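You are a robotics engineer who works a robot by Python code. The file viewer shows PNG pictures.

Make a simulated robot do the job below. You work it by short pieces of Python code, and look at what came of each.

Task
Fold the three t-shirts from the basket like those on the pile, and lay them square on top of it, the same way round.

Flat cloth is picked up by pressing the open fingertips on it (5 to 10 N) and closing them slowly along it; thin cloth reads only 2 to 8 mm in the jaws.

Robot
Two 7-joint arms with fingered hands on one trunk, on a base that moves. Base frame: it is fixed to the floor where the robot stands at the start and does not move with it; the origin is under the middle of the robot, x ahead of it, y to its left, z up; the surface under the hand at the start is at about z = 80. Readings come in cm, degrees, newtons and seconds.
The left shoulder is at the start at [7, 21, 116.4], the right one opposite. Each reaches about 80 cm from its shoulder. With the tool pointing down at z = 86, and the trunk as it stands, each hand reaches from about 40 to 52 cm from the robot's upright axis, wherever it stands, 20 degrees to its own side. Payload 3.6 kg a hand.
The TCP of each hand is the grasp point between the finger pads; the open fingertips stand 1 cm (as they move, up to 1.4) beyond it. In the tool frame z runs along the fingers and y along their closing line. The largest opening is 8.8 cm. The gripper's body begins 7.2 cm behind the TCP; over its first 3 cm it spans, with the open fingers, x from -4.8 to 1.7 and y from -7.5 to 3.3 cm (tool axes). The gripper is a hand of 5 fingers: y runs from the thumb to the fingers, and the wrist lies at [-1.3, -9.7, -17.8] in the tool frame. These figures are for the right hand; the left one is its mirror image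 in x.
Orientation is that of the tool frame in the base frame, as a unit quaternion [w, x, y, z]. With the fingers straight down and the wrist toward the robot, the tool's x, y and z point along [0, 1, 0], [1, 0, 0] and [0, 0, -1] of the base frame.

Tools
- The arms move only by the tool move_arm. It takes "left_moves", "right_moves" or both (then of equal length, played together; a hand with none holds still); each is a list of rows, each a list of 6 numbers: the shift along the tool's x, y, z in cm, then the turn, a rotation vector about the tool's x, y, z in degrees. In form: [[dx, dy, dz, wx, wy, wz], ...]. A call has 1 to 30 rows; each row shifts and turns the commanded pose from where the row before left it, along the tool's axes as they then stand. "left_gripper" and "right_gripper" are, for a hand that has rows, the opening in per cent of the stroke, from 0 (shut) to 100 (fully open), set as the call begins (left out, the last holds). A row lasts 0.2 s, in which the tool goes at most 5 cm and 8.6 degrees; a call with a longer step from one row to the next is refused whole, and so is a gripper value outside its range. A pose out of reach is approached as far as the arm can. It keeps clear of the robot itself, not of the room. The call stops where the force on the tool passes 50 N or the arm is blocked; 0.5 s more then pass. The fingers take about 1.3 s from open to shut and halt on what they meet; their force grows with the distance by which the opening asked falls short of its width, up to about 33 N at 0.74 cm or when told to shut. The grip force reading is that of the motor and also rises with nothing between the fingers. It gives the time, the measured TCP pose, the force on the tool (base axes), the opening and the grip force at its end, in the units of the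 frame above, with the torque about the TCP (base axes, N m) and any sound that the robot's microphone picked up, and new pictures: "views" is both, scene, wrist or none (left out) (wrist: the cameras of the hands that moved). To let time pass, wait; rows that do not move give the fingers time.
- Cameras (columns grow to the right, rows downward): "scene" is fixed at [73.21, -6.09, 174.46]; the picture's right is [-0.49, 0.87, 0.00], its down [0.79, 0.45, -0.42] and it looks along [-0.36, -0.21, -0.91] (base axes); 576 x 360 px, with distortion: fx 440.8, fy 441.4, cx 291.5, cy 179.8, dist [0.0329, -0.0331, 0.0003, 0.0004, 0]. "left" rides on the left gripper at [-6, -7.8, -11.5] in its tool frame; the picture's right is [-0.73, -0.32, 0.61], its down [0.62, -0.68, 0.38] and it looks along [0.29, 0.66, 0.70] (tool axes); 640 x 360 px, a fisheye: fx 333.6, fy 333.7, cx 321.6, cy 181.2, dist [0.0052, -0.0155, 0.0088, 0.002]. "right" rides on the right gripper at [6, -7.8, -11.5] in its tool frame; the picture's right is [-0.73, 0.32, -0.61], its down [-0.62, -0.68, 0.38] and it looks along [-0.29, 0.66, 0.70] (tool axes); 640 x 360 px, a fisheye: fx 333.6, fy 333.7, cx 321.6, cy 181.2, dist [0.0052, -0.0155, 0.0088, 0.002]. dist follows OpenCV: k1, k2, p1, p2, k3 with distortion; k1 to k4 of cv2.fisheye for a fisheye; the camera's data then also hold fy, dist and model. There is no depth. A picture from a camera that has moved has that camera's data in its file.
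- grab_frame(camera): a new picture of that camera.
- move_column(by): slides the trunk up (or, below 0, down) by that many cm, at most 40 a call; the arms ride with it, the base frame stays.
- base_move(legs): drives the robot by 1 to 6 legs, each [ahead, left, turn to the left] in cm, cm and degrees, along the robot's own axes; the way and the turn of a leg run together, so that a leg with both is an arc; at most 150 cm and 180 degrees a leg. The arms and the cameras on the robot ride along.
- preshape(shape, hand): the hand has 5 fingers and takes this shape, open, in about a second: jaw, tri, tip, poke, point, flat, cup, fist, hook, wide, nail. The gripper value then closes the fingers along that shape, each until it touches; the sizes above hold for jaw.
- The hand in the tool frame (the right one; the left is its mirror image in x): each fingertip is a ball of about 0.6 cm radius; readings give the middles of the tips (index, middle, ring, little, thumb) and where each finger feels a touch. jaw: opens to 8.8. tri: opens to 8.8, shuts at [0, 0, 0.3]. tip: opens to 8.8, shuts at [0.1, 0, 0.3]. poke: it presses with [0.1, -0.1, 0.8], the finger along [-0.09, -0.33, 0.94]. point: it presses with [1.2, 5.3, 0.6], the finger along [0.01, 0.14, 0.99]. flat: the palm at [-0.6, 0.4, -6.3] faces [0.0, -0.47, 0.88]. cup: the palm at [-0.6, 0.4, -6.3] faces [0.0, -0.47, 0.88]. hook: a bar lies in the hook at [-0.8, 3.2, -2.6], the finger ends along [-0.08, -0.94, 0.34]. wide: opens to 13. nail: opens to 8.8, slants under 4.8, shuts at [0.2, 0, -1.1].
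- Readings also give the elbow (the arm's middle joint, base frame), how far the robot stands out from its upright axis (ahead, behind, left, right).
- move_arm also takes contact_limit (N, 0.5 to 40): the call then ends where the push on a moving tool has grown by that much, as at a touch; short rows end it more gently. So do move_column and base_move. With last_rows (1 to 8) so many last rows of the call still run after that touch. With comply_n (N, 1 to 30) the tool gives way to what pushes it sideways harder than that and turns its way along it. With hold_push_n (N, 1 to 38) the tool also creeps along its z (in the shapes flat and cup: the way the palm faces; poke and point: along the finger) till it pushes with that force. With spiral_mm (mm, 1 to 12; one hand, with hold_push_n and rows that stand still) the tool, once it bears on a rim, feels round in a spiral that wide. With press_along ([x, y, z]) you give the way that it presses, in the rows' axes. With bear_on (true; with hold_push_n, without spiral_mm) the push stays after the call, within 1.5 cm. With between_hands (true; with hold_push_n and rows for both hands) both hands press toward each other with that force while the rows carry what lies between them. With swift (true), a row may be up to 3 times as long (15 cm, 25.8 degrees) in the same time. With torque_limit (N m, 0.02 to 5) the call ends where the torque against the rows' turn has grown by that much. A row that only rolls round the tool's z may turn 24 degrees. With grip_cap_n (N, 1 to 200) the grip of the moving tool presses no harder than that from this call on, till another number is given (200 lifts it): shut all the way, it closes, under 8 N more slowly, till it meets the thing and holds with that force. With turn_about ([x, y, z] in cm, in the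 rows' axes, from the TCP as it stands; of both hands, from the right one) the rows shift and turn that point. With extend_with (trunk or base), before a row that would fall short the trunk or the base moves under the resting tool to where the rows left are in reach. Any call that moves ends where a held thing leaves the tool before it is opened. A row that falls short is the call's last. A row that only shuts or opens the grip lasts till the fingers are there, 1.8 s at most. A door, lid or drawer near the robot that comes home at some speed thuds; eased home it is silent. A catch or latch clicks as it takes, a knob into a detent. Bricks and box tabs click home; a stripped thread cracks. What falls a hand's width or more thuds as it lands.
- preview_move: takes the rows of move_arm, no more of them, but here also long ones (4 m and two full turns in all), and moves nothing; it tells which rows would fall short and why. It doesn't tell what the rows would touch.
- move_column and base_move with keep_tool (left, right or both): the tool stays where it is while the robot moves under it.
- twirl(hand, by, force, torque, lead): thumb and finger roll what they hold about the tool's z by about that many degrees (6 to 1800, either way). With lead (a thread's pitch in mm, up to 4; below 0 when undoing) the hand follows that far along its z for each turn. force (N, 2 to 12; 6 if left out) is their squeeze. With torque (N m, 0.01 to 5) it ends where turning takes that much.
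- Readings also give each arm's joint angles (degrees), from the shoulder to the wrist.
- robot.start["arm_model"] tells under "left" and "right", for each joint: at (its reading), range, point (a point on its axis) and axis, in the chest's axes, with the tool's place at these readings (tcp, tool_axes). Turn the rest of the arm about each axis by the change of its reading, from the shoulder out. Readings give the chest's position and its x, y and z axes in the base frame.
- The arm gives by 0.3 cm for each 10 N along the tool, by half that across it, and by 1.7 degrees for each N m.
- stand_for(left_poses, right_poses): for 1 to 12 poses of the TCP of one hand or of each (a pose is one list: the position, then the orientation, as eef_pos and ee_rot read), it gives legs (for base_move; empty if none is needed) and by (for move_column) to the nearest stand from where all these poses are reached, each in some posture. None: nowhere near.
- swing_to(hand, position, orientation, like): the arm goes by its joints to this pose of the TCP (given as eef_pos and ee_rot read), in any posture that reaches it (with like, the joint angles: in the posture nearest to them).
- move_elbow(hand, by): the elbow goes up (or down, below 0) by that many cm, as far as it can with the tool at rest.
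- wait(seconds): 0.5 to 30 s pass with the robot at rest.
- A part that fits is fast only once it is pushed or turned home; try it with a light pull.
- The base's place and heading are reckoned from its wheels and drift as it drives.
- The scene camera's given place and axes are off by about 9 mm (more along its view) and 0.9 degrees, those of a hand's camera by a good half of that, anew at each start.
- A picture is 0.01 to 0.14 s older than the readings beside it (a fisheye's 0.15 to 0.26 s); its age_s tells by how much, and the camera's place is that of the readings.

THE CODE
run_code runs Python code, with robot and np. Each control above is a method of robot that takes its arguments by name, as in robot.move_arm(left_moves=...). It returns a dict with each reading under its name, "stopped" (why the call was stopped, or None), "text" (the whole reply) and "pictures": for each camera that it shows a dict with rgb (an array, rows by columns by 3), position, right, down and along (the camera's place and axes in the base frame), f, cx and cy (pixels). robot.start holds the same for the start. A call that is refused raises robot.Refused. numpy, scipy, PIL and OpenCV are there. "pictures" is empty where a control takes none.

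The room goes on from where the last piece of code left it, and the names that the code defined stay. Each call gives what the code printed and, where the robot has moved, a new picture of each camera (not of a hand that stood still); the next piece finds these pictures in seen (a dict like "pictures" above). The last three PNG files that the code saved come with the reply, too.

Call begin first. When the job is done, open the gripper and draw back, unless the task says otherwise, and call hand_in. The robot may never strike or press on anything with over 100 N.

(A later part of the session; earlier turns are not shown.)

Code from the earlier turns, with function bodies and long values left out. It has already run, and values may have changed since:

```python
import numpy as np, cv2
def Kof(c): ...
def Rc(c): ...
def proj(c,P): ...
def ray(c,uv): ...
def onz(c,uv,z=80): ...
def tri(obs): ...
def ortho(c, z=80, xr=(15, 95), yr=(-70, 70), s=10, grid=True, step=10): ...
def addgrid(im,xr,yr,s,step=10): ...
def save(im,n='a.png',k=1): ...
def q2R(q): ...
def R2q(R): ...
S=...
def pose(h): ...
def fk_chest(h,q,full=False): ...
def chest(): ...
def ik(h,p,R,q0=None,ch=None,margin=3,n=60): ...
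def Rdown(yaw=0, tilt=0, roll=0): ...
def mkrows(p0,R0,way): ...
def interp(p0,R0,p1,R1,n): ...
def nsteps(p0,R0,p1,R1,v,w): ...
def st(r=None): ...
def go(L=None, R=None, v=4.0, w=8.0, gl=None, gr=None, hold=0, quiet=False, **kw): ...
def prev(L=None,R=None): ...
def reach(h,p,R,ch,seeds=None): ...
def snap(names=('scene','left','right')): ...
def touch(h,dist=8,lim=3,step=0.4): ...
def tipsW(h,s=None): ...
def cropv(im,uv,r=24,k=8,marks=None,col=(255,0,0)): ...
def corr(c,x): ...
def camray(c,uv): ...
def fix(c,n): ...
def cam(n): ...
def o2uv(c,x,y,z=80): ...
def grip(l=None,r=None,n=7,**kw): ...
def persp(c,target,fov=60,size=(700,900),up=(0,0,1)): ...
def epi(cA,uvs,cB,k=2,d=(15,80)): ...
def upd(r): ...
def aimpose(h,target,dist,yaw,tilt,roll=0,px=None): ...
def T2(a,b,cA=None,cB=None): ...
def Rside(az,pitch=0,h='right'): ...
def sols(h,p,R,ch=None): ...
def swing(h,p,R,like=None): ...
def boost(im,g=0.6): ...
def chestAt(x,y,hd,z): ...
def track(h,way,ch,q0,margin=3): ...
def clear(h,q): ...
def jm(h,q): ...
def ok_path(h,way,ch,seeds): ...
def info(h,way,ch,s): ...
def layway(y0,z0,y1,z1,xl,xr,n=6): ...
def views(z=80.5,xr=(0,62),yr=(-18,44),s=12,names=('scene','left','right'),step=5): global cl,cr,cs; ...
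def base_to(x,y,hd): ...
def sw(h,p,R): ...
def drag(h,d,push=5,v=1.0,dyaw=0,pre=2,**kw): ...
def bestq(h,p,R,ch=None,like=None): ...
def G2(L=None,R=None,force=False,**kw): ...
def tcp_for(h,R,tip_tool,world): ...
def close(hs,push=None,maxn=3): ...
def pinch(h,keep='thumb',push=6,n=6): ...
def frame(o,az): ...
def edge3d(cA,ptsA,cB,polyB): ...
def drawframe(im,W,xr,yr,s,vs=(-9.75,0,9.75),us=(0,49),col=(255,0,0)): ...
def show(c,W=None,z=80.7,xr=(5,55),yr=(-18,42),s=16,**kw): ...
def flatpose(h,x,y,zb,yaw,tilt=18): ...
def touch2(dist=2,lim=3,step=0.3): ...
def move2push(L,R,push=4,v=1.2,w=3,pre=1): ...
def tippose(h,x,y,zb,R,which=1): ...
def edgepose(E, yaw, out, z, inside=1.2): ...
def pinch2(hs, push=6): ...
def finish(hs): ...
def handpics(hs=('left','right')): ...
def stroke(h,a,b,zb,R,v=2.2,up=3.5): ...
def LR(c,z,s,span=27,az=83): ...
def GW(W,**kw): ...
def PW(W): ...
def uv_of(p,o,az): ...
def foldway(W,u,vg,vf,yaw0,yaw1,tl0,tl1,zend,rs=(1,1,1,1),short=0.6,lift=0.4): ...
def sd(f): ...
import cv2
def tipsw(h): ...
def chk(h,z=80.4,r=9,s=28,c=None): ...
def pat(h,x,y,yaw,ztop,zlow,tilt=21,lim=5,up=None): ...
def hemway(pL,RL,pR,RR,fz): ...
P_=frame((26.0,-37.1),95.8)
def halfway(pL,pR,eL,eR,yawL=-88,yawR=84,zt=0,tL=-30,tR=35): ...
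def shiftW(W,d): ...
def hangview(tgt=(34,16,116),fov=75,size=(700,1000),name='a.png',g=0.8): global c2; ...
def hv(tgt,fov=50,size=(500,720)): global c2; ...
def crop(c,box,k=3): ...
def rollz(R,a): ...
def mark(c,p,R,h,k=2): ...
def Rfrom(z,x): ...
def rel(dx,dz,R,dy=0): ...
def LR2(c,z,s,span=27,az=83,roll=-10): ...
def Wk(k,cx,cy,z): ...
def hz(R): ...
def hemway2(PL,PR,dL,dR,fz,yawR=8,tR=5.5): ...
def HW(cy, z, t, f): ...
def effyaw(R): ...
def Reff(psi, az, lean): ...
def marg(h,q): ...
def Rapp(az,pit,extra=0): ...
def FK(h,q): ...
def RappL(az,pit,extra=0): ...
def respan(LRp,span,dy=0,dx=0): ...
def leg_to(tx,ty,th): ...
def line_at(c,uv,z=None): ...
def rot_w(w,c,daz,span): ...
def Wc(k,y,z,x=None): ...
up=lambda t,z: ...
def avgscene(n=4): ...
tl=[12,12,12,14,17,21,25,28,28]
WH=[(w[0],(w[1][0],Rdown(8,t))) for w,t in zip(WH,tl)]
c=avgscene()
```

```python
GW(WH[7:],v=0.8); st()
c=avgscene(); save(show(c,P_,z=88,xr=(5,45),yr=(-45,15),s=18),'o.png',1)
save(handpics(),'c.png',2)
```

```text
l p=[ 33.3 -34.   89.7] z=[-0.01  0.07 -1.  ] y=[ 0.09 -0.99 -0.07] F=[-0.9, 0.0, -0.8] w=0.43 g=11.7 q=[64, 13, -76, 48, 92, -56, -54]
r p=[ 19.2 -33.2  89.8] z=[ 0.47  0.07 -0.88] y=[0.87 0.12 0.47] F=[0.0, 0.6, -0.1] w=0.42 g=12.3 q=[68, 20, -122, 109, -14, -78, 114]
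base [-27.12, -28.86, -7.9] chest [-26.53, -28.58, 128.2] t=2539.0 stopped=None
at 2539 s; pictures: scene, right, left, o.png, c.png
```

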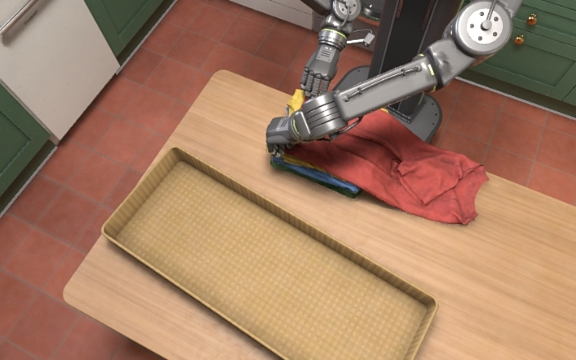

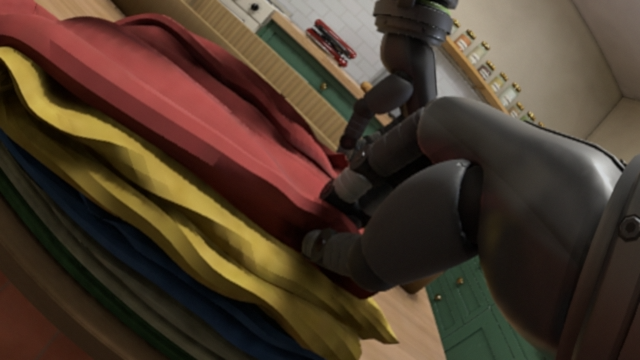

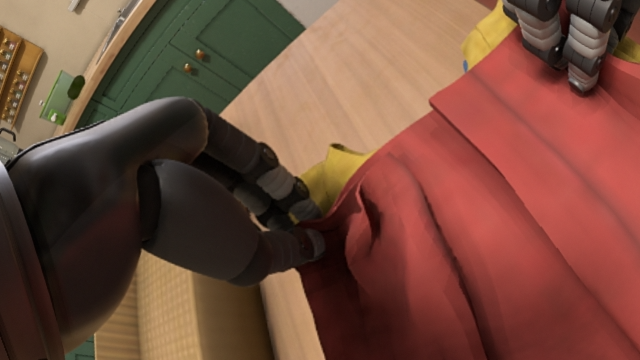

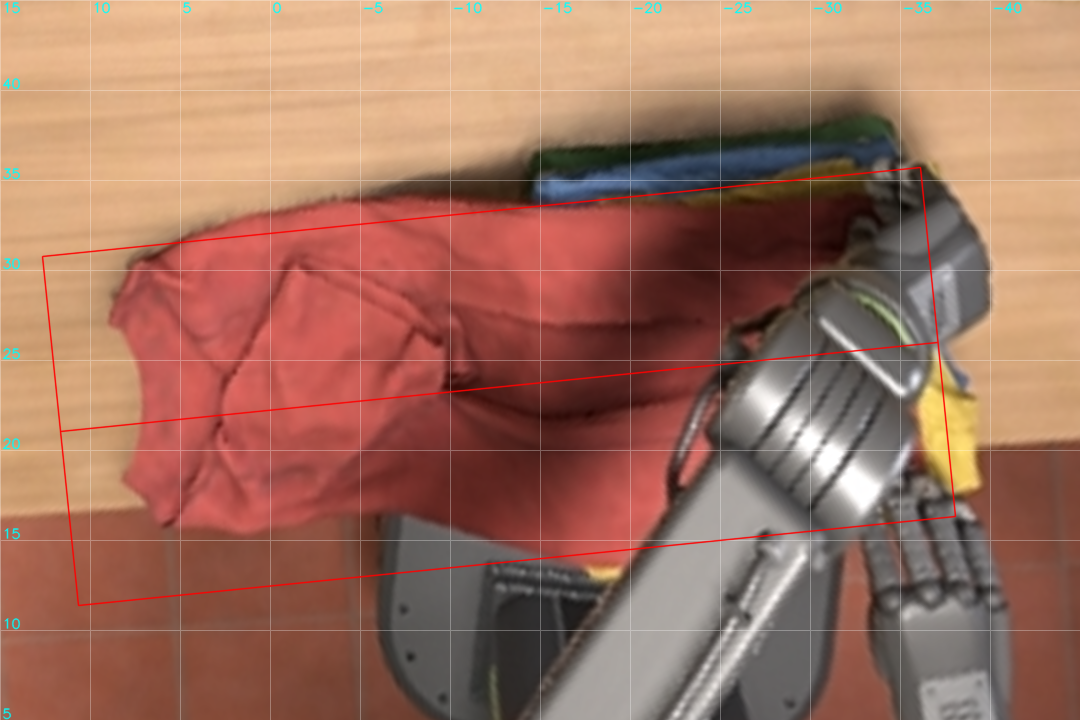

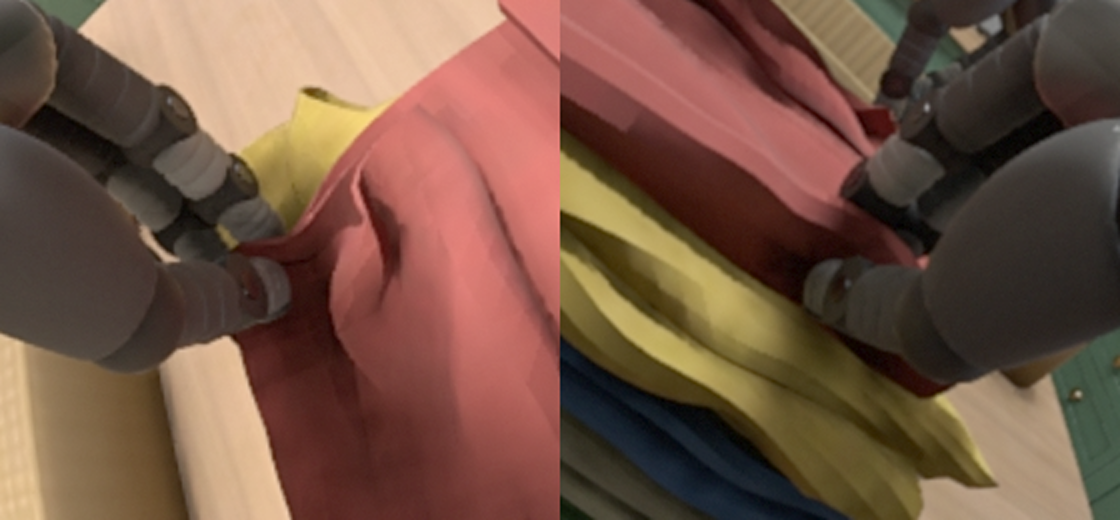

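```python
pl,Rl=WH[-1][0]; pr,Rr=WH[-1][1]
pl=np.array([33.1,-34.4,89.0]); pr=np.array([19.1,-33.5,89.2])
G2(L=[(pl,Rl)],R=[(pr,Rr)],v=0.5); st()
G2(L=[(pl+[0,-0.7,0.2],Rl)],R=[(pr+[-0.8,0,0.2],Rr)],v=0.25,gl=28,gr=30,hold=3)
st(); save(handpics(),'c.png',2)
G2(L=[(pl+[0,-1.2,2.5],Rl),(pl+[0,-1.2,7],Rl)],R=[(pr+[-1.6,0,2.5],Rr),(pr+[-2.5,0,7],Rr)],v=1.2)
st()
```

```text
l p=[ 33.1 -34.4  89. ] z=[-0.01  0.07 -1.  ] y=[ 0.09 -0.99 -0.07] F=[0.2, 0.8, 0.8] w=0.43 g=11.9 q=[63, 12, -76, 47, 92, -56, -54]
r p=[ 19.2 -33.4  89.2] z=[ 0.47  0.07 -0.88] y=[0.87 0.12 0.47] F=[0.3, 0.6, 0.1] w=0.42 g=11.9 q=[64, 22, -118, 108, -17, -76, 111]
base [-27.12, -28.86, -7.9] chest [-26.84, -28.48, 127.96] t=2540.1 stopped=None
l p=[ 33.3 -35.1  89.2] z=[-0.01  0.06 -1.  ] y=[ 0.08 -0.99 -0.06] F=[0.4, -0.1, -0.3] w=2.51 g=0.0 q=[64, 10, -76, 45, 92, -56, -54]
r p=[ 18.3 -33.6  89.3] z=[ 0.46  0.06 -0.89] y=[0.88 0.12 0.46] F=[0.0, -0.5, 0.7] w=2.65 g=0.1 q=[58, 25, -112, 110, -19, -76, 104]
base [-27.12, -28.86, -7.9] chest [-26.65, -28.52, 128.16] t=2541.6 stopped=None
l p=[ 32.9 -35.7  96. ] z=[-0.    0.07 -1.  ] y=[ 0.09 -0.99 -0.07] F=[-0.1, -0.3, -0.1] w=2.51 g=0.1 q=[69, 15, -76, 57, 90, -60, -44]
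r p=[ 16.6 -33.6  96. ] z=[ 0.46  0.07 -0.88] y=[0.88 0.12 0.47] F=[0.4, 0.0, 1.1] w=2.66 g=0.2 q=[52, 30, -97, 124, -17, -80, 88]
base [-27.12, -28.86, -7.9] chest [-26.67, -28.53, 128.19] t=2543.7 stopped=None
at 2544 s; pictures: scene, right, left, c.png
```

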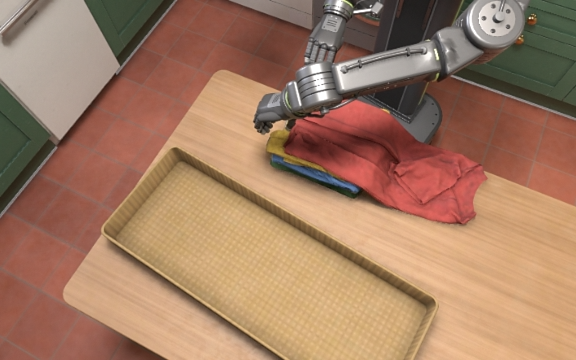

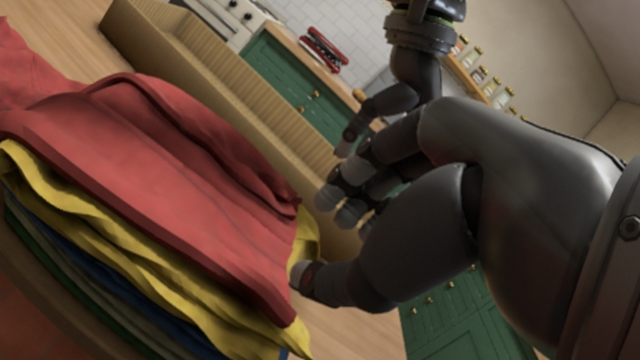

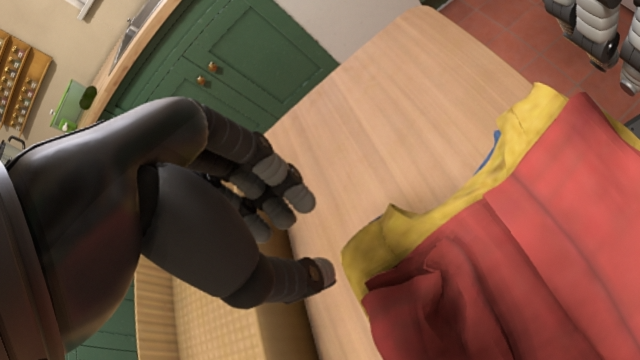

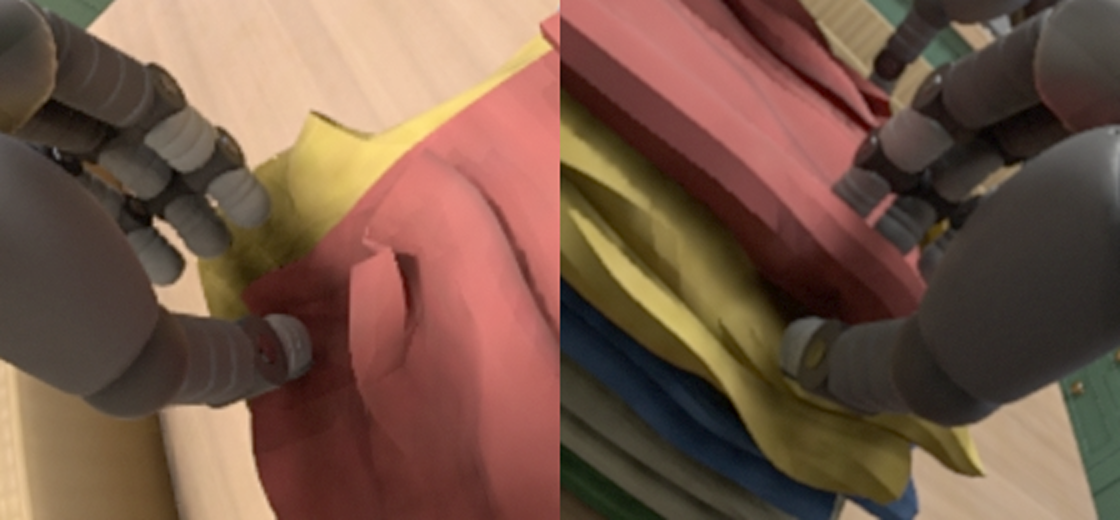

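```python
cl=cam('left'); cr=cam('right')
G2(L=[(np.array([30,-30,102.]),Rdown(-85,-4)),(np.array([22,-2,104.]),Rdown(-60,4))],R=[(np.array([14,-38,101.]),Rdown(20,20))],v=3.5)
c=avgscene(); cl3=cam('left')
save(show(c,P_,z=88.5,xr=(8,42),yr=(-45,12),s=20),'o.png',1)
save(show(cl,P_,z=88.3,xr=(12,40),yr=(-43,-25),s=26),'o2.png',1)
save(c['rgb'][50:260,240:520],'sc.png',4)
```

```text
at 2548 s; pictures: scene, right, left, o.png, o2.png, sc.png
```

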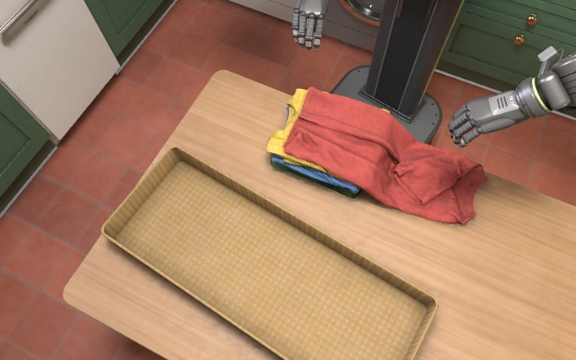

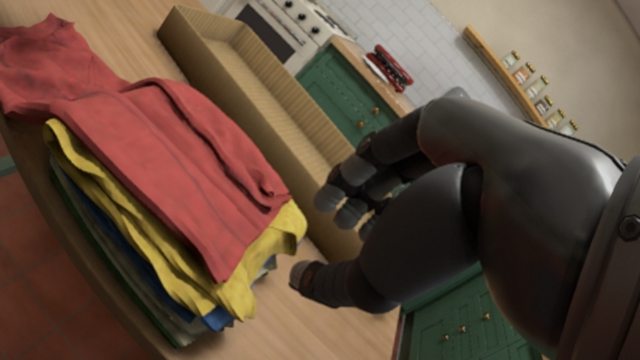

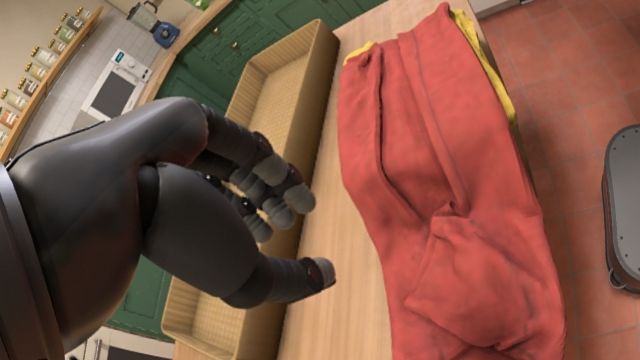

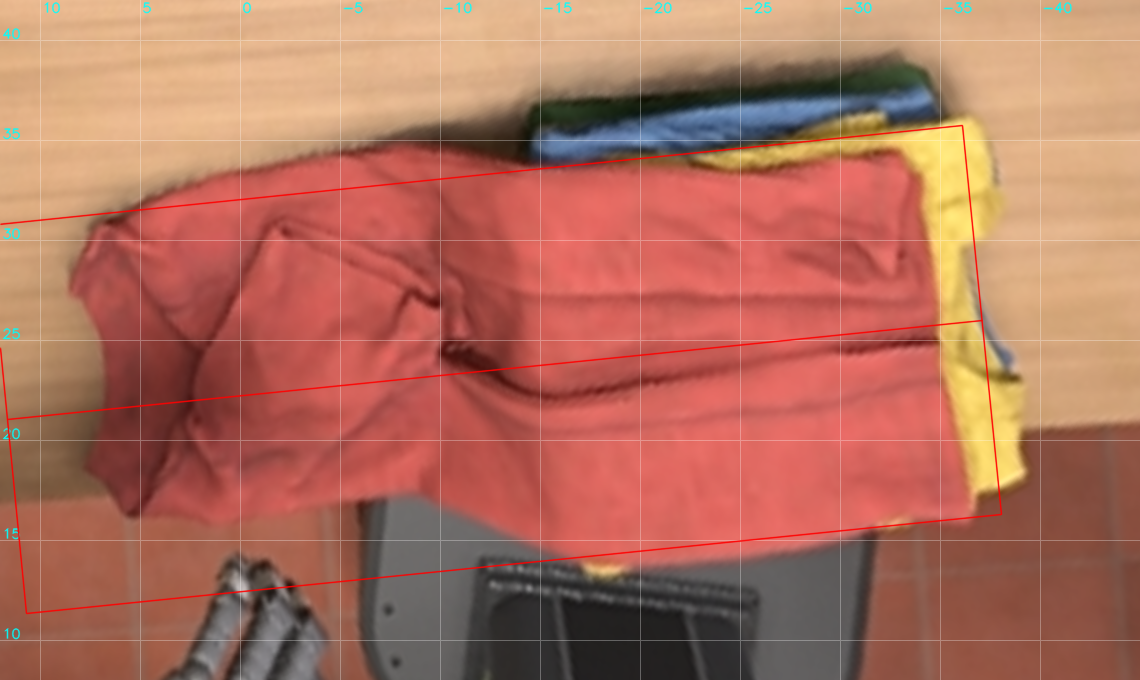

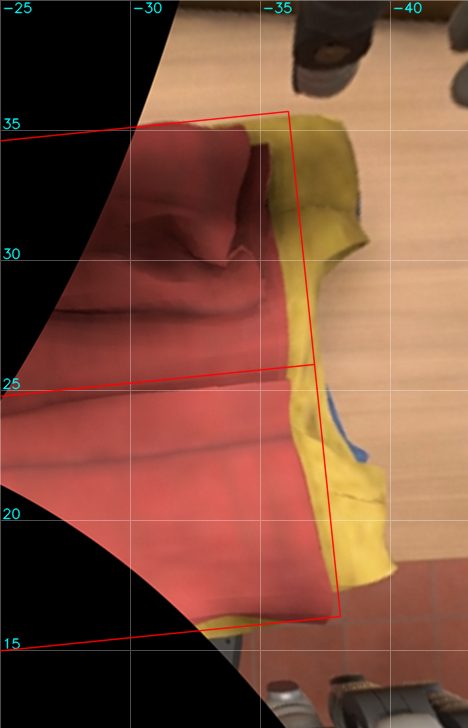

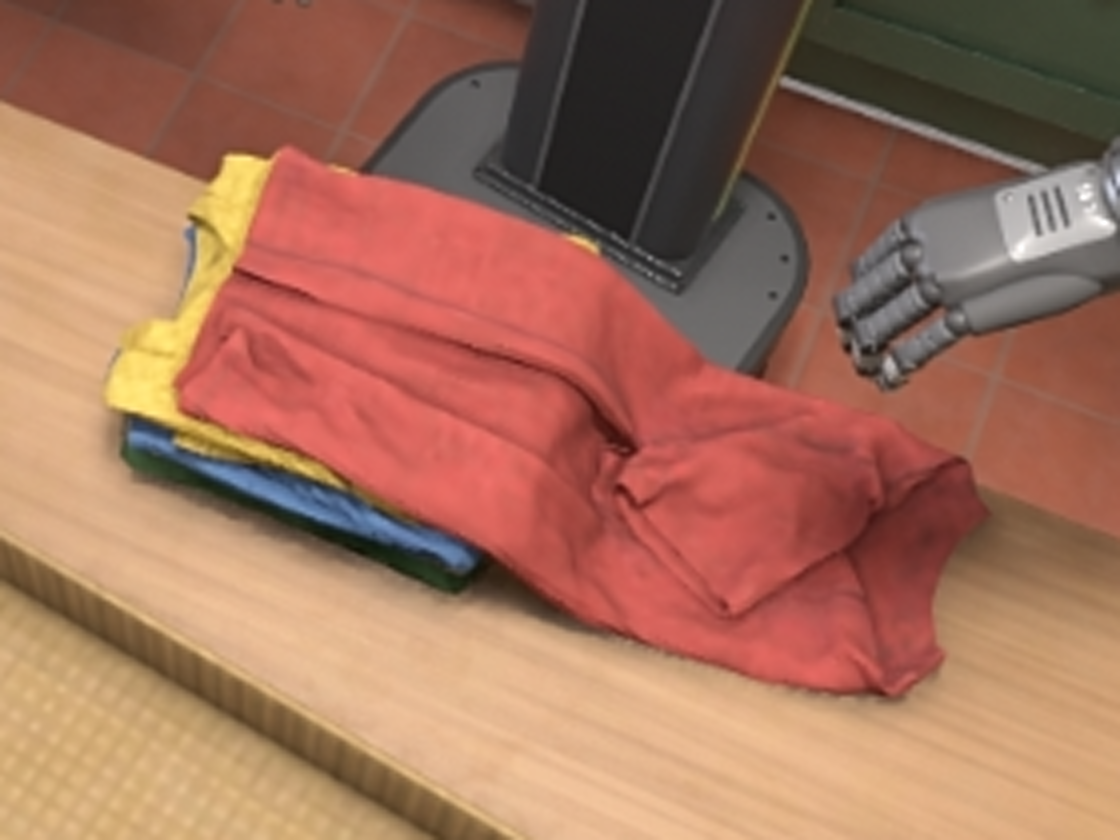

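```python
base_to(-22,-14.5,8); st()
c=avgscene()
save(show(c,None,z=80.7,xr=(5,38),yr=(-16,16),s=26),'o.png',1)
save(show(cam('left'),None,z=80.7,xr=(5,38),yr=(-16,16),s=26),'o2.png',1)
save(show(cam('right'),None,z=80.7,xr=(5,38),yr=(-16,16),s=26),'o3.png',1)
```

```text
l p=[ 17.8  25.1 104.3] z=[ 0.05 -0.04 -1.  ] y=[ 0.72 -0.69  0.06] F=[0.3, -0.1, -0.6] w=2.51 g=0.1 q=[56, 86, -66, 110, 109, -47, -40]
r p=[ 20.  -11.6 101.2] z=[ 0.28  0.2  -0.94] y=[0.76 0.55 0.34] F=[0.7, -0.2, 0.5] w=2.67 g=0.1 q=[62, 46, -94, 138, 4, -69, 77]
base [-21.77, -14.23, 8.3] chest [-21.83, -13.97, 128.08] t=2549.7 stopped=None
at 2550 s; pictures: scene, right, left, o.png, o2.png, o3.png
```

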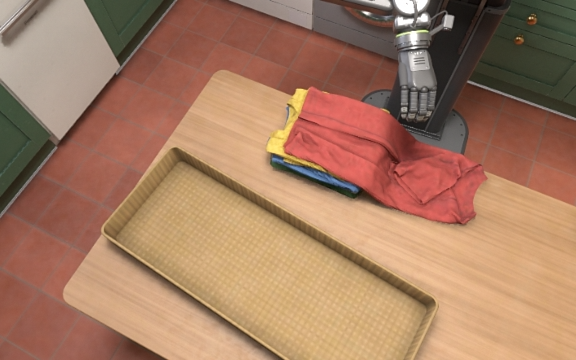

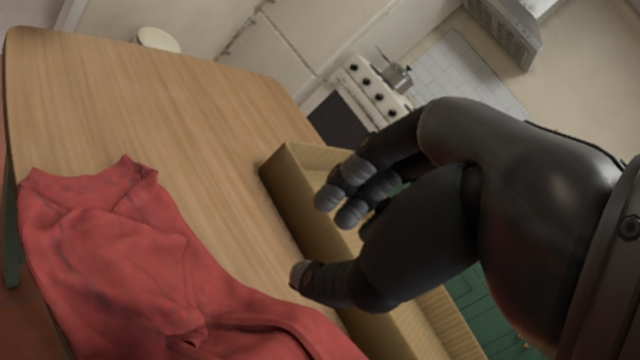

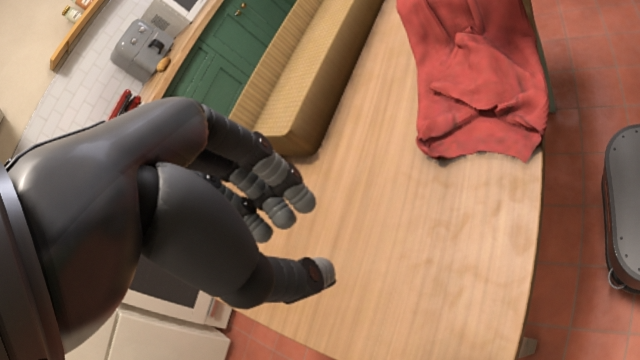

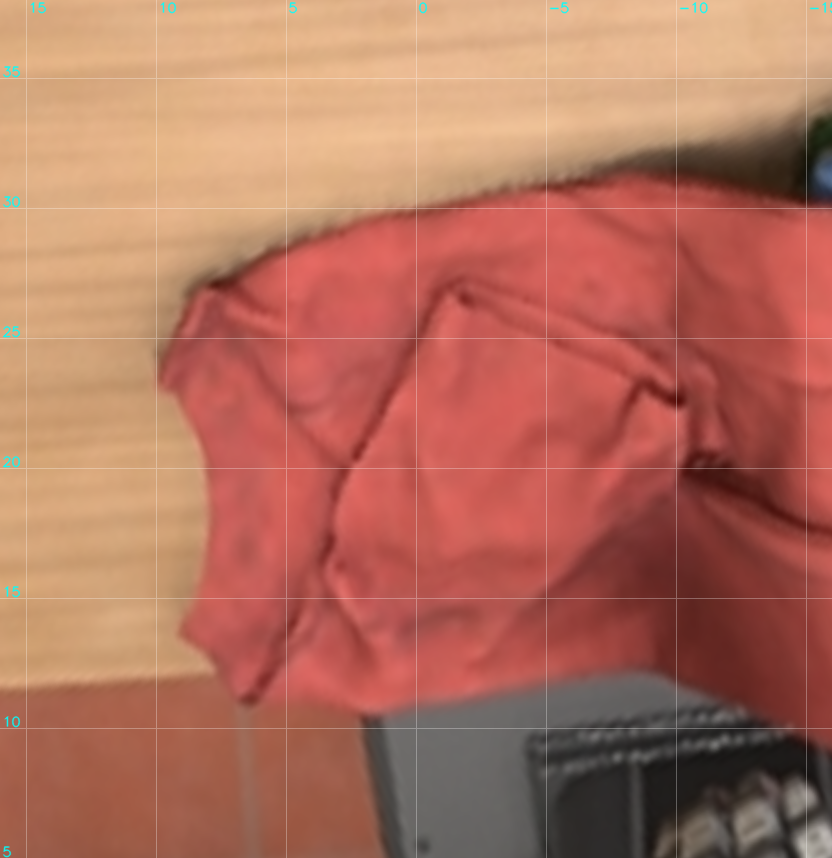

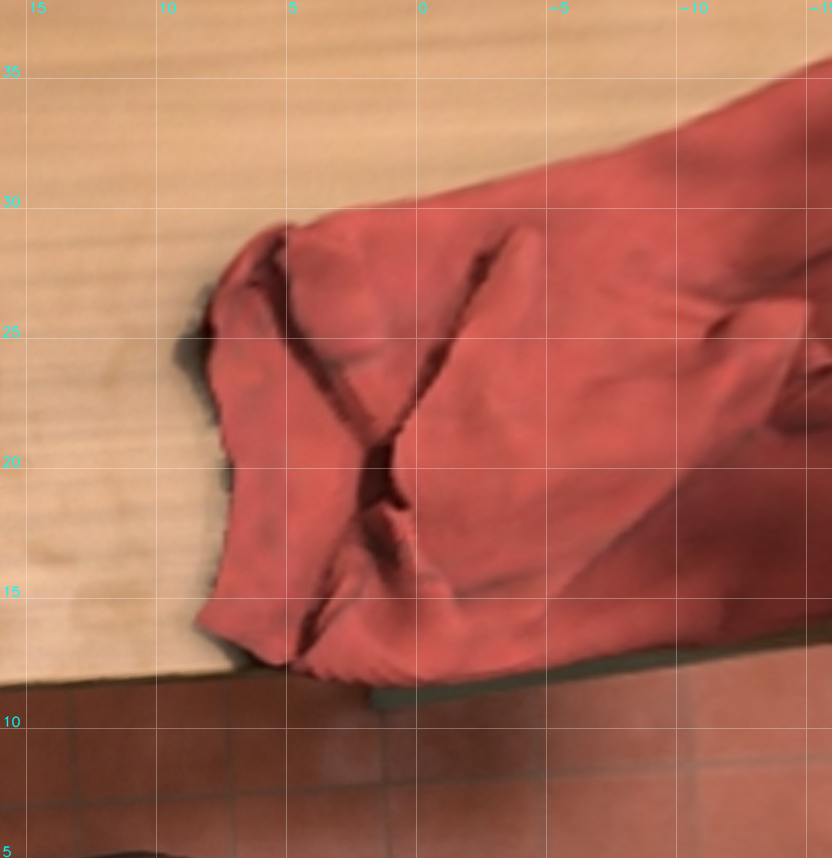

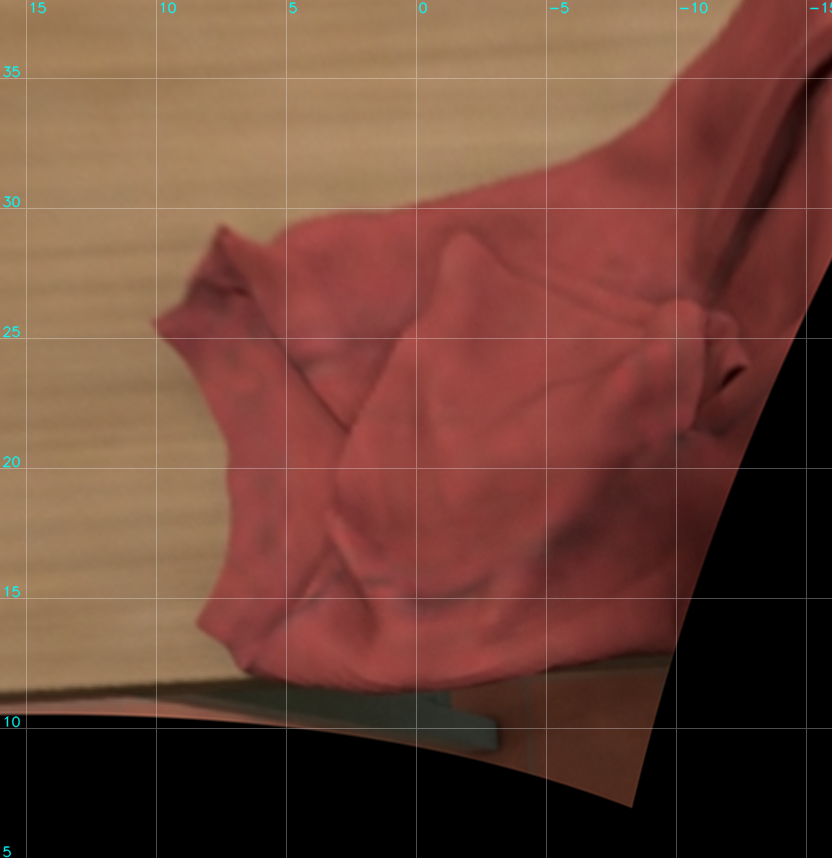

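```python
t=(np.array([17.8,5.7,83.]),Rdown(-80,0))
G2(L=[(np.array([17.8,10,95.]),Rdown(-70,0)),up(t,88),t],gl=5,v=3.5)
touch('left',2.4,2,0.3); st()
drag('left',(-3.2,-0.2),push=2,v=0.5)
st()
p,R=pose('left'); G2(L=[(p+[0,0,3],R),(p+[-1,8,12],R)],v=2.5)
c=avgscene(); cl=cam('left'); cr=cam('right')
save(np.hstack([show(x,None,z=80.7,xr=(3,35),yr=(-8,14),s=24) for x in(c,cl,cr)]),'o.png',1)
```

```text
l p=[17.9  5.8 81.1] z=[-0.  0. -1.] y=[ 0.17 -0.98 -0.  ] F=[-0.6, 0.0, 0.5] w=0.44 g=0.0 q=[43, 46, -79, 90, 92, -44, -61]
r p=[ 20.  -11.6 101.2] z=[ 0.28  0.2  -0.94] y=[0.76 0.55 0.34] F=[0.4, 0.0, -0.8] w=2.67 g=0.0 q=[62, 46, -94, 137, 4, -69, 77]
base [-21.77, -14.24, 8.3] chest [-21.7, -13.97, 128.01] t=2554.6 stopped=stopped in row 8 (left hand): the force on the tool changed by as much as was asked; the commanded pose now lies on the row's line, as far along as the tool got
l p=[14.5  5.5 81.2] z=[-0.  0. -1.] y=[ 0.18 -0.98 -0.  ] F=[0.3, -1.1, 2.3] w=0.31 g=0.1 q=[41, 50, -80, 97, 87, -41, -57]
r p=[ 19.9 -11.6 101.2] z=[ 0.28  0.2  -0.94] y=[0.76 0.55 0.34] F=[0.5, 0.1, -0.8] w=2.67 g=0.1 q=[62, 46, -94, 137, 4, -68, 77]
base [-21.77, -14.24, 8.3] chest [-21.59, -13.92, 128.1] t=2556.9 stopped=None
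at 2559 s; pictures: scene, left, o.png
```

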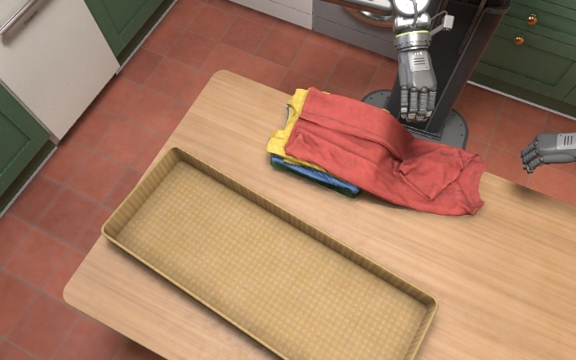

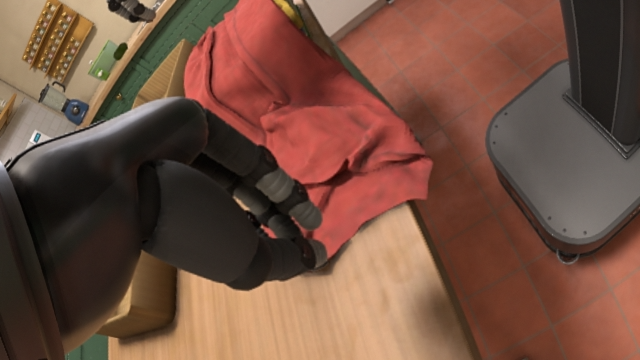

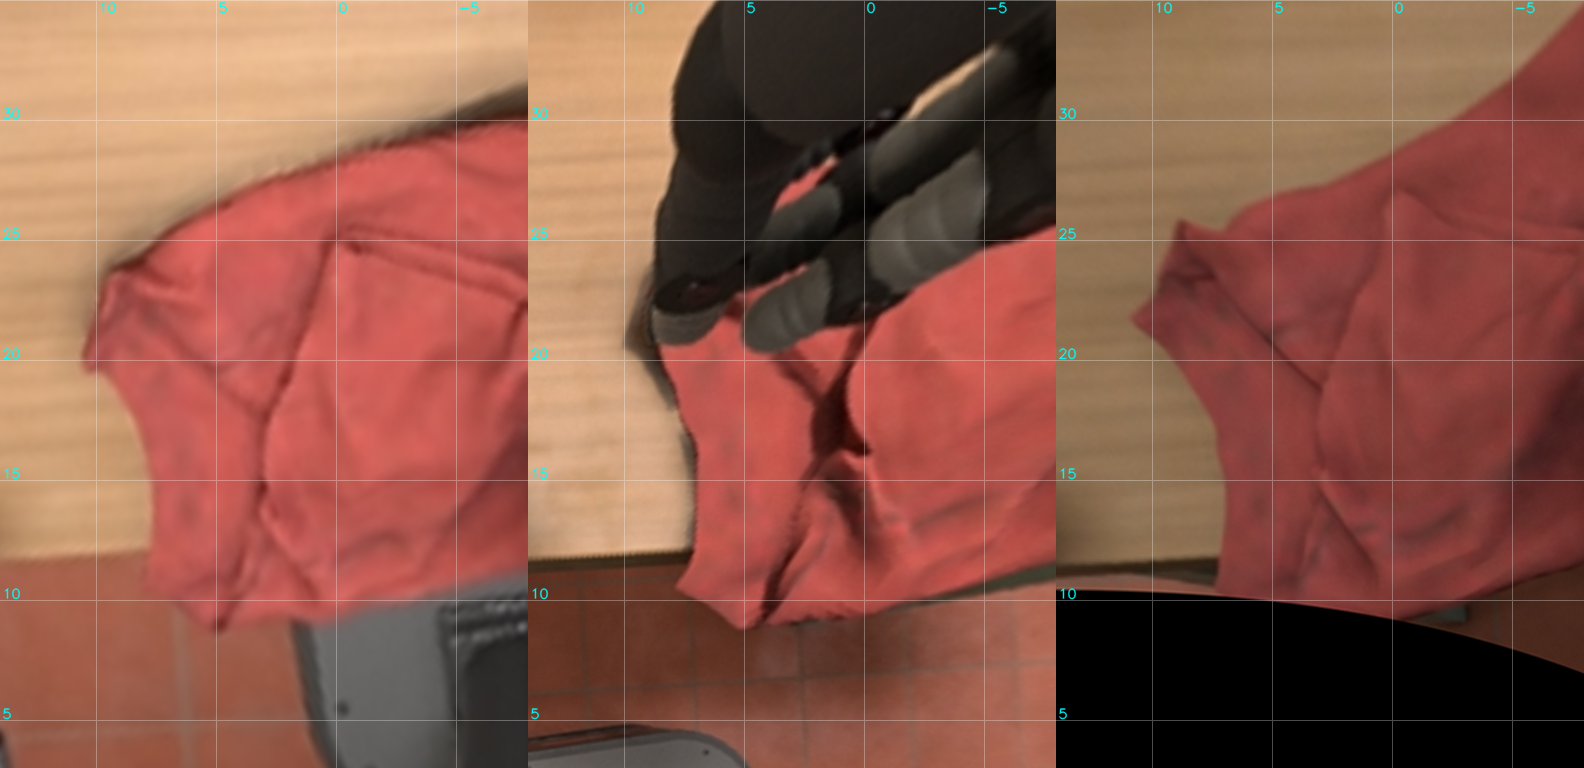

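```python
RL_=Rdown(-75,35)
aL=(np.array([9.2,10.5,81.2]),RL_); aR=(np.array([23.6,7.4,86.]),Rdown(88,-3))
print(prev(L=[up(aL,90),aL,(np.array([10.1,3.2,80.9]),RL_)],R=[up(aR,97),aR,up(aR,81)]))
G2(L=[(np.array([9.2,13,90.]),RL_),(np.array([9.2,13,88.]),RL_)],R=[up(aR,99),up(aR,88)],gl=60,gr=55,v=3.5)
st(); print(tipsw('left'))
a=chk('left',z=80.5)[:500,:500]; b=chk('right',z=81.3)[:500,:500]
save(np.hstack([a,b]),'c.png',1)
```

```text
every row is in reach
left fingertips at the last pose, as now bent (base frame): [[9.9, 2.0, 81.2], [11.2, 2.3, 81.2], [12.5, 2.8, 81.5], [13.7, 3.7, 82.4], [10.0, 3.5, 80.3]]
right fingertips at the last pose, as now bent (base frame): [[23.2, 9.4, 80.6], [24.6, 9.4, 80.6], [26.0, 9.4, 80.9], [27.3, 9.7, 81.9], [23.5, 5.5, 80.9]]
l p=[ 9.2 12.8 88. ] z=[ 0.15 -0.56 -0.81] y=[ 0.21 -0.78  0.58] F=[-0.1, -1.5, 0.2] w=5.36 g=0.1 q=[10, 66, -49, 94, 150, -53, -118]
r p=[23.5  7.3 87.8] z=[-0.   -0.05 -1.  ] y=[ 0.04  1.   -0.05] F=[0.1, -0.2, 0.3] w=4.66 g=0.0 q=[71, 1, -106, 66, 87, -35, -15]
base [-21.77, -14.24, 8.3] chest [-21.67, -13.81, 128.26] t=2561.9 stopped=None
[[ 9.40836584  9.86026525 89.57305709]
 [10.79355348 10.21619318 89.59474794]
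 [12.12131015 10.70963001 89.80589322]
 [13.20213873 11.62561118 90.7983085 ]
 [ 8.58161291 15.16944959 85.89966068]]
at 2562 s; pictures: scene, right, left, c.png
```

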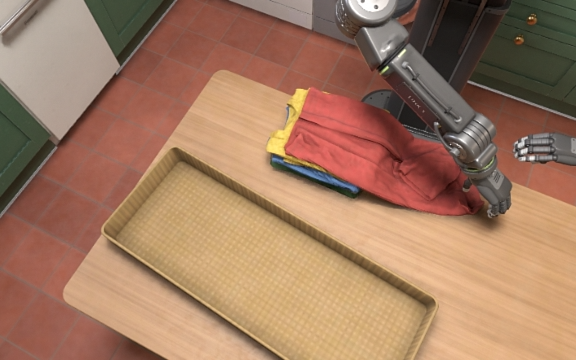

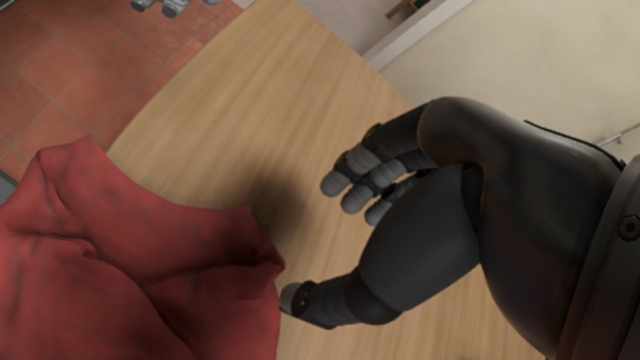

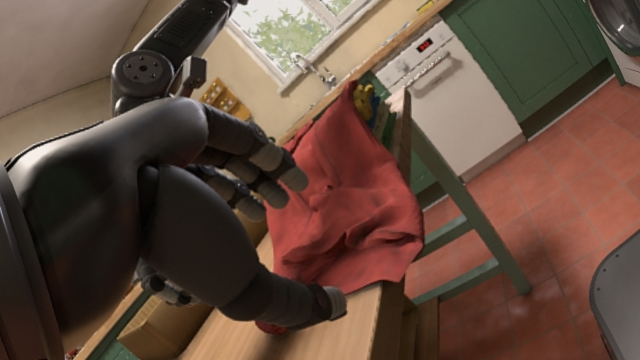

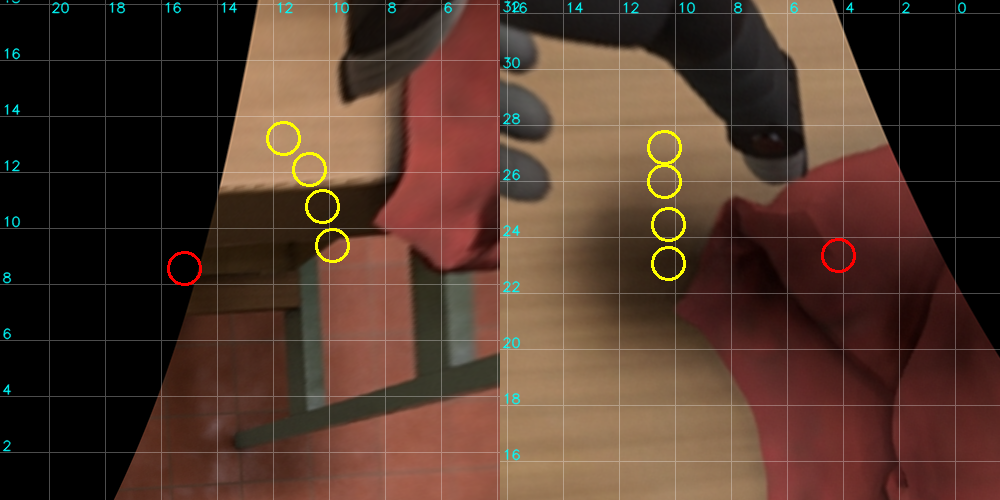

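```python
aR=(np.array([23.6,7.7,83.2]),Rdown(88,-3))
G2(R=[aR],v=2)
touch('right',2.6,3,0.3)
b=chk('right',z=81)[:500,:500]
pinch2({'right':'thumb'}); finish(['right']); st()
save(np.hstack([b,cv2.resize(handpics(('right',)),(538,500))]),'c.png',1)
```

```text
l p=[ 9.2 12.8 88. ] z=[ 0.15 -0.56 -0.81] y=[ 0.21 -0.79  0.58] F=[-0.5, 0.3, 0.4] w=5.36 g=0.0 q=[10, 66, -49, 94, 150, -53, -118]
r p=[23.7  6.7 81.1] z=[-0.   -0.05 -1.  ] y=[ 0.04  1.   -0.05] F=[-0.2, 0.6, 2.3] w=0.82 g=11.6 q=[57, -1, -94, 54, 80, -37, -28]
base [-21.77, -14.24, 8.3] chest [-21.73, -14.0, 128.11] t=2567.8 stopped=None
at 2568 s; pictures: scene, right, c.png
```

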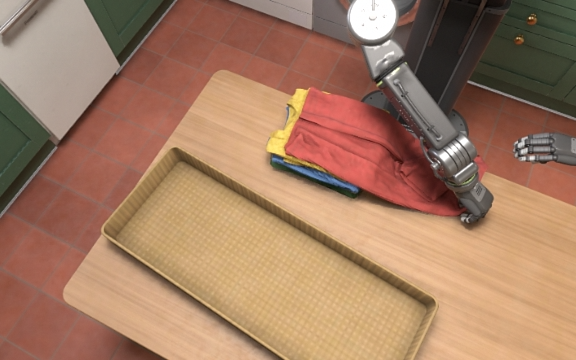

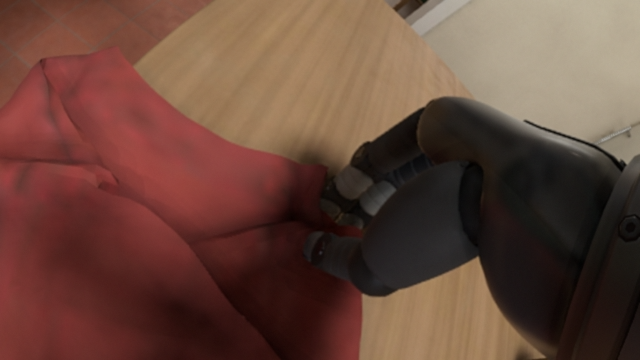

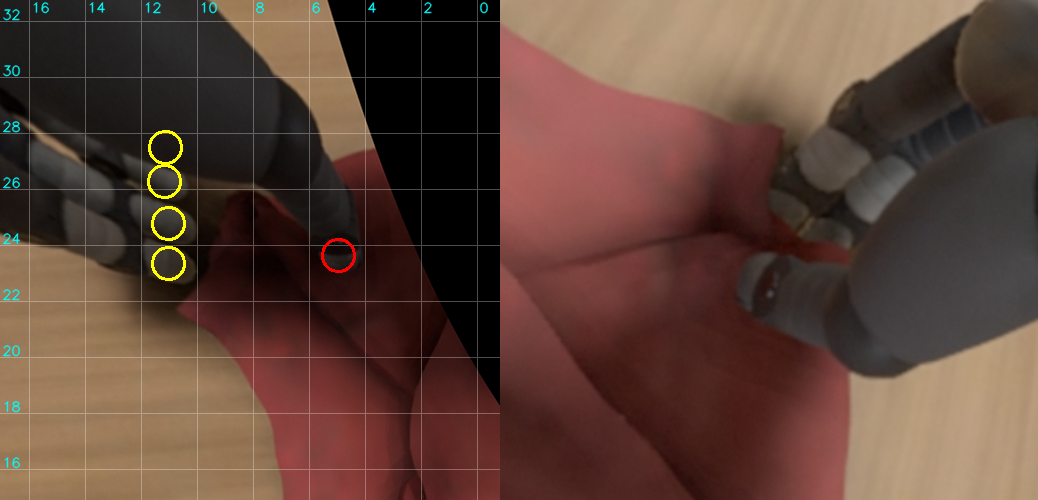

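```python
G2(L=[(np.array([9.3,10.5,84.]),RL_),(np.array([9.5,9.0,81.2]),RL_)],v=1.5,contact_limit=6)
st(); print(tipsw('left'))
cl=cam('left'); cr=cam('right')
pa=persp(cl,(10,5,80.3),fov=50,size=(700,700)); pb=persp(cr,(10,6,80.3),fov=36,size=(700,700))
def marks(p,pts):
    im=np.ascontiguousarray(boost(p['rgb'],.7))
    for q,col in pts:
        u=proj(p,np.array([q],float))[0]; cv2.circle(im,(int(u[0]),int(u[1])),4,col,-1)
    return im
pts=[((10.1,3.2,80.9),(0,255,0)),((8.9,4.8,80.7),(0,255,255)),((10.5,7.7,80.7),(255,255,0))]
save(np.hstack([marks(pa,pts),marks(pb,pts)]),'c.png',1)
```

```text
l p=[ 9.4  8.9 81.3] z=[ 0.15 -0.55 -0.82] y=[ 0.21 -0.79  0.57] F=[0.3, 0.5, 0.2] w=5.36 g=0.1 q=[9, 53, -50, 84, 143, -53, -120]
r p=[23.7  6.7 81.1] z=[-0.   -0.05 -1.  ] y=[ 0.04  1.   -0.05] F=[0.1, 0.7, 2.2] w=0.75 g=12.1 q=[57, -1, -94, 54, 80, -37, -28]
base [-21.77, -14.24, 8.3] chest [-21.72, -14.02, 128.1] t=2571.4 stopped=None
[[ 9.67209277  5.9936763  82.80299499]
 [11.05739347  6.34858567 82.83268212]
 [12.38475785  6.83901411 83.05309933]
 [13.46303486  7.74379509 84.05847989]
 [ 8.85930999 11.34206562 79.18375255]]
at 2571 s; pictures: scene, left, c.png
```

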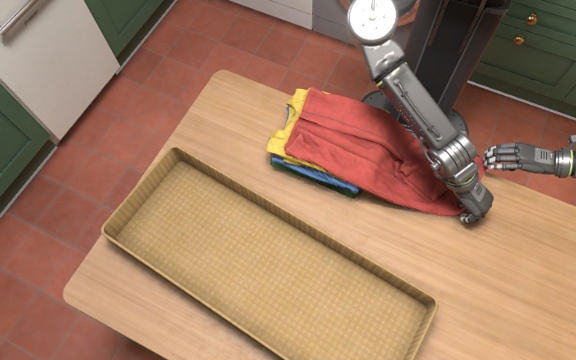

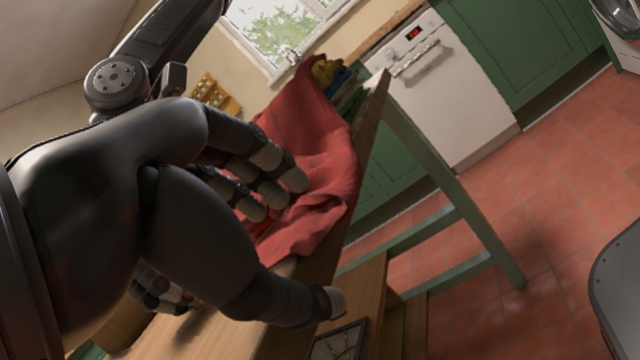

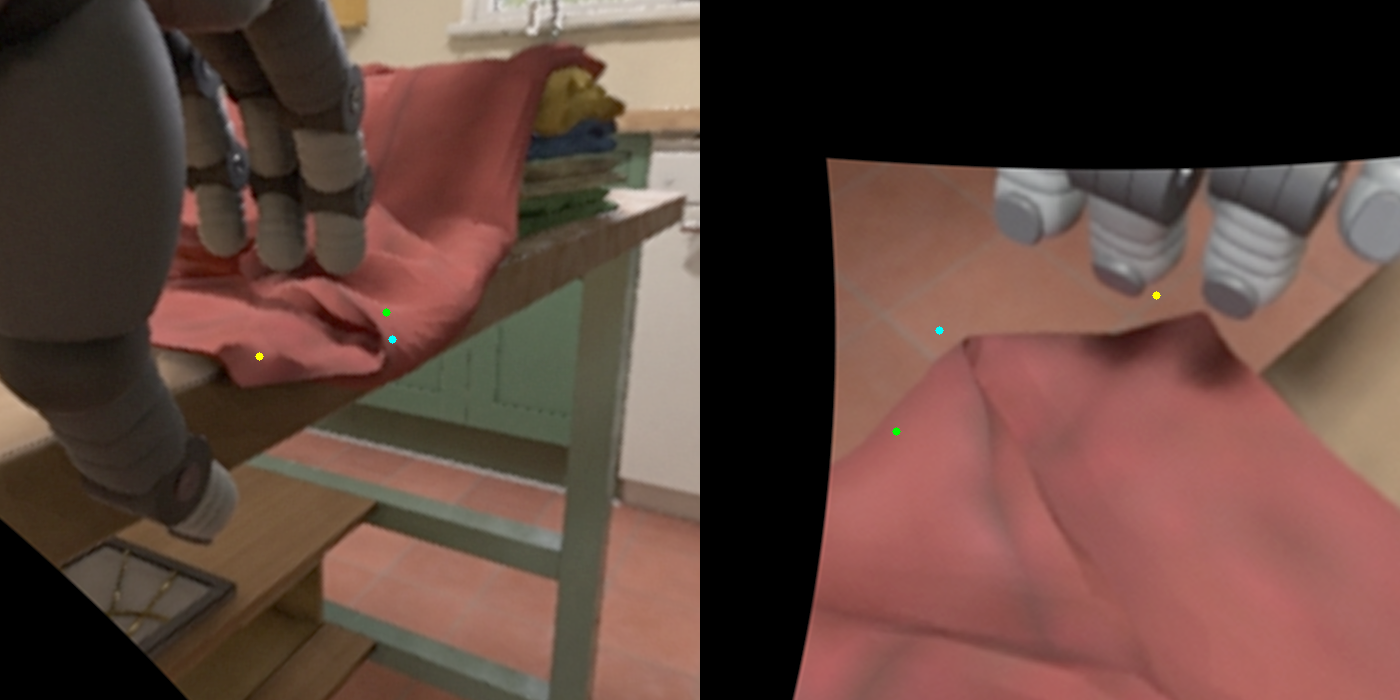

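```python
T2((382,358),(268,340),pa,pb); T2((240,385),(505,314),pa,pb)
```

```text
[ 9.   5.2 80.3] d=81.0 [array([-1.6,  0.4]), array([-2.4, -0.8])]
[10.8  8.3 80.1] d=81.3 [array([-7.8, -0.3]), array([-10.8,  -0.4])]
at 2571 s; pictures: none, as the robot has not moved
```

```python
G2(L=[(np.array([9.7,8.0,81.0]),RL_)],gl=70,v=0.5,hold=2)
G2(L=[(np.array([10.2,3.4,81.0]),RL_)],v=0.6,contact_limit=4)
st(); print(tipsw('left'))
cl=cam('left'); cr=cam('right')
pa=persp(cl,(10,4,80.3),fov=50,size=(700,700)); pb=persp(cr,(11,4,80.3),fov=36,size=(700,700))
save(np.hstack([boost(pa['rgb'],.7),boost(pb['rgb'],.7)]),'c.png',1)
```

```text
l p=[10.1  3.5 81. ] z=[ 0.14 -0.56 -0.82] y=[ 0.22 -0.79  0.58] F=[0.1, -0.1, 0.7] w=6.22 g=0.0 q=[10, 49, -52, 88, 137, -46, -115]
r p=[23.7  6.7 81.1] z=[-0.   -0.05 -1.  ] y=[ 0.04  1.   -0.05] F=[-0.5, 0.4, 2.5] w=0.75 g=12.0 q=[57, -1, -94, 54, 80, -37, -28]
base [-21.77, -14.24, 8.3] chest [-21.72, -14.04, 128.1] t=2575.4 stopped=None
[[10.39788695  0.35914037 82.72097638]
 [11.72191597  0.75199417 82.79522617]
 [13.12845403  1.07569941 83.09063367]
 [14.21102988  2.04806852 84.09722587]
 [ 9.30151677  6.3918485  78.54121503]]
at 2576 s; pictures: scene, left, c.png
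```

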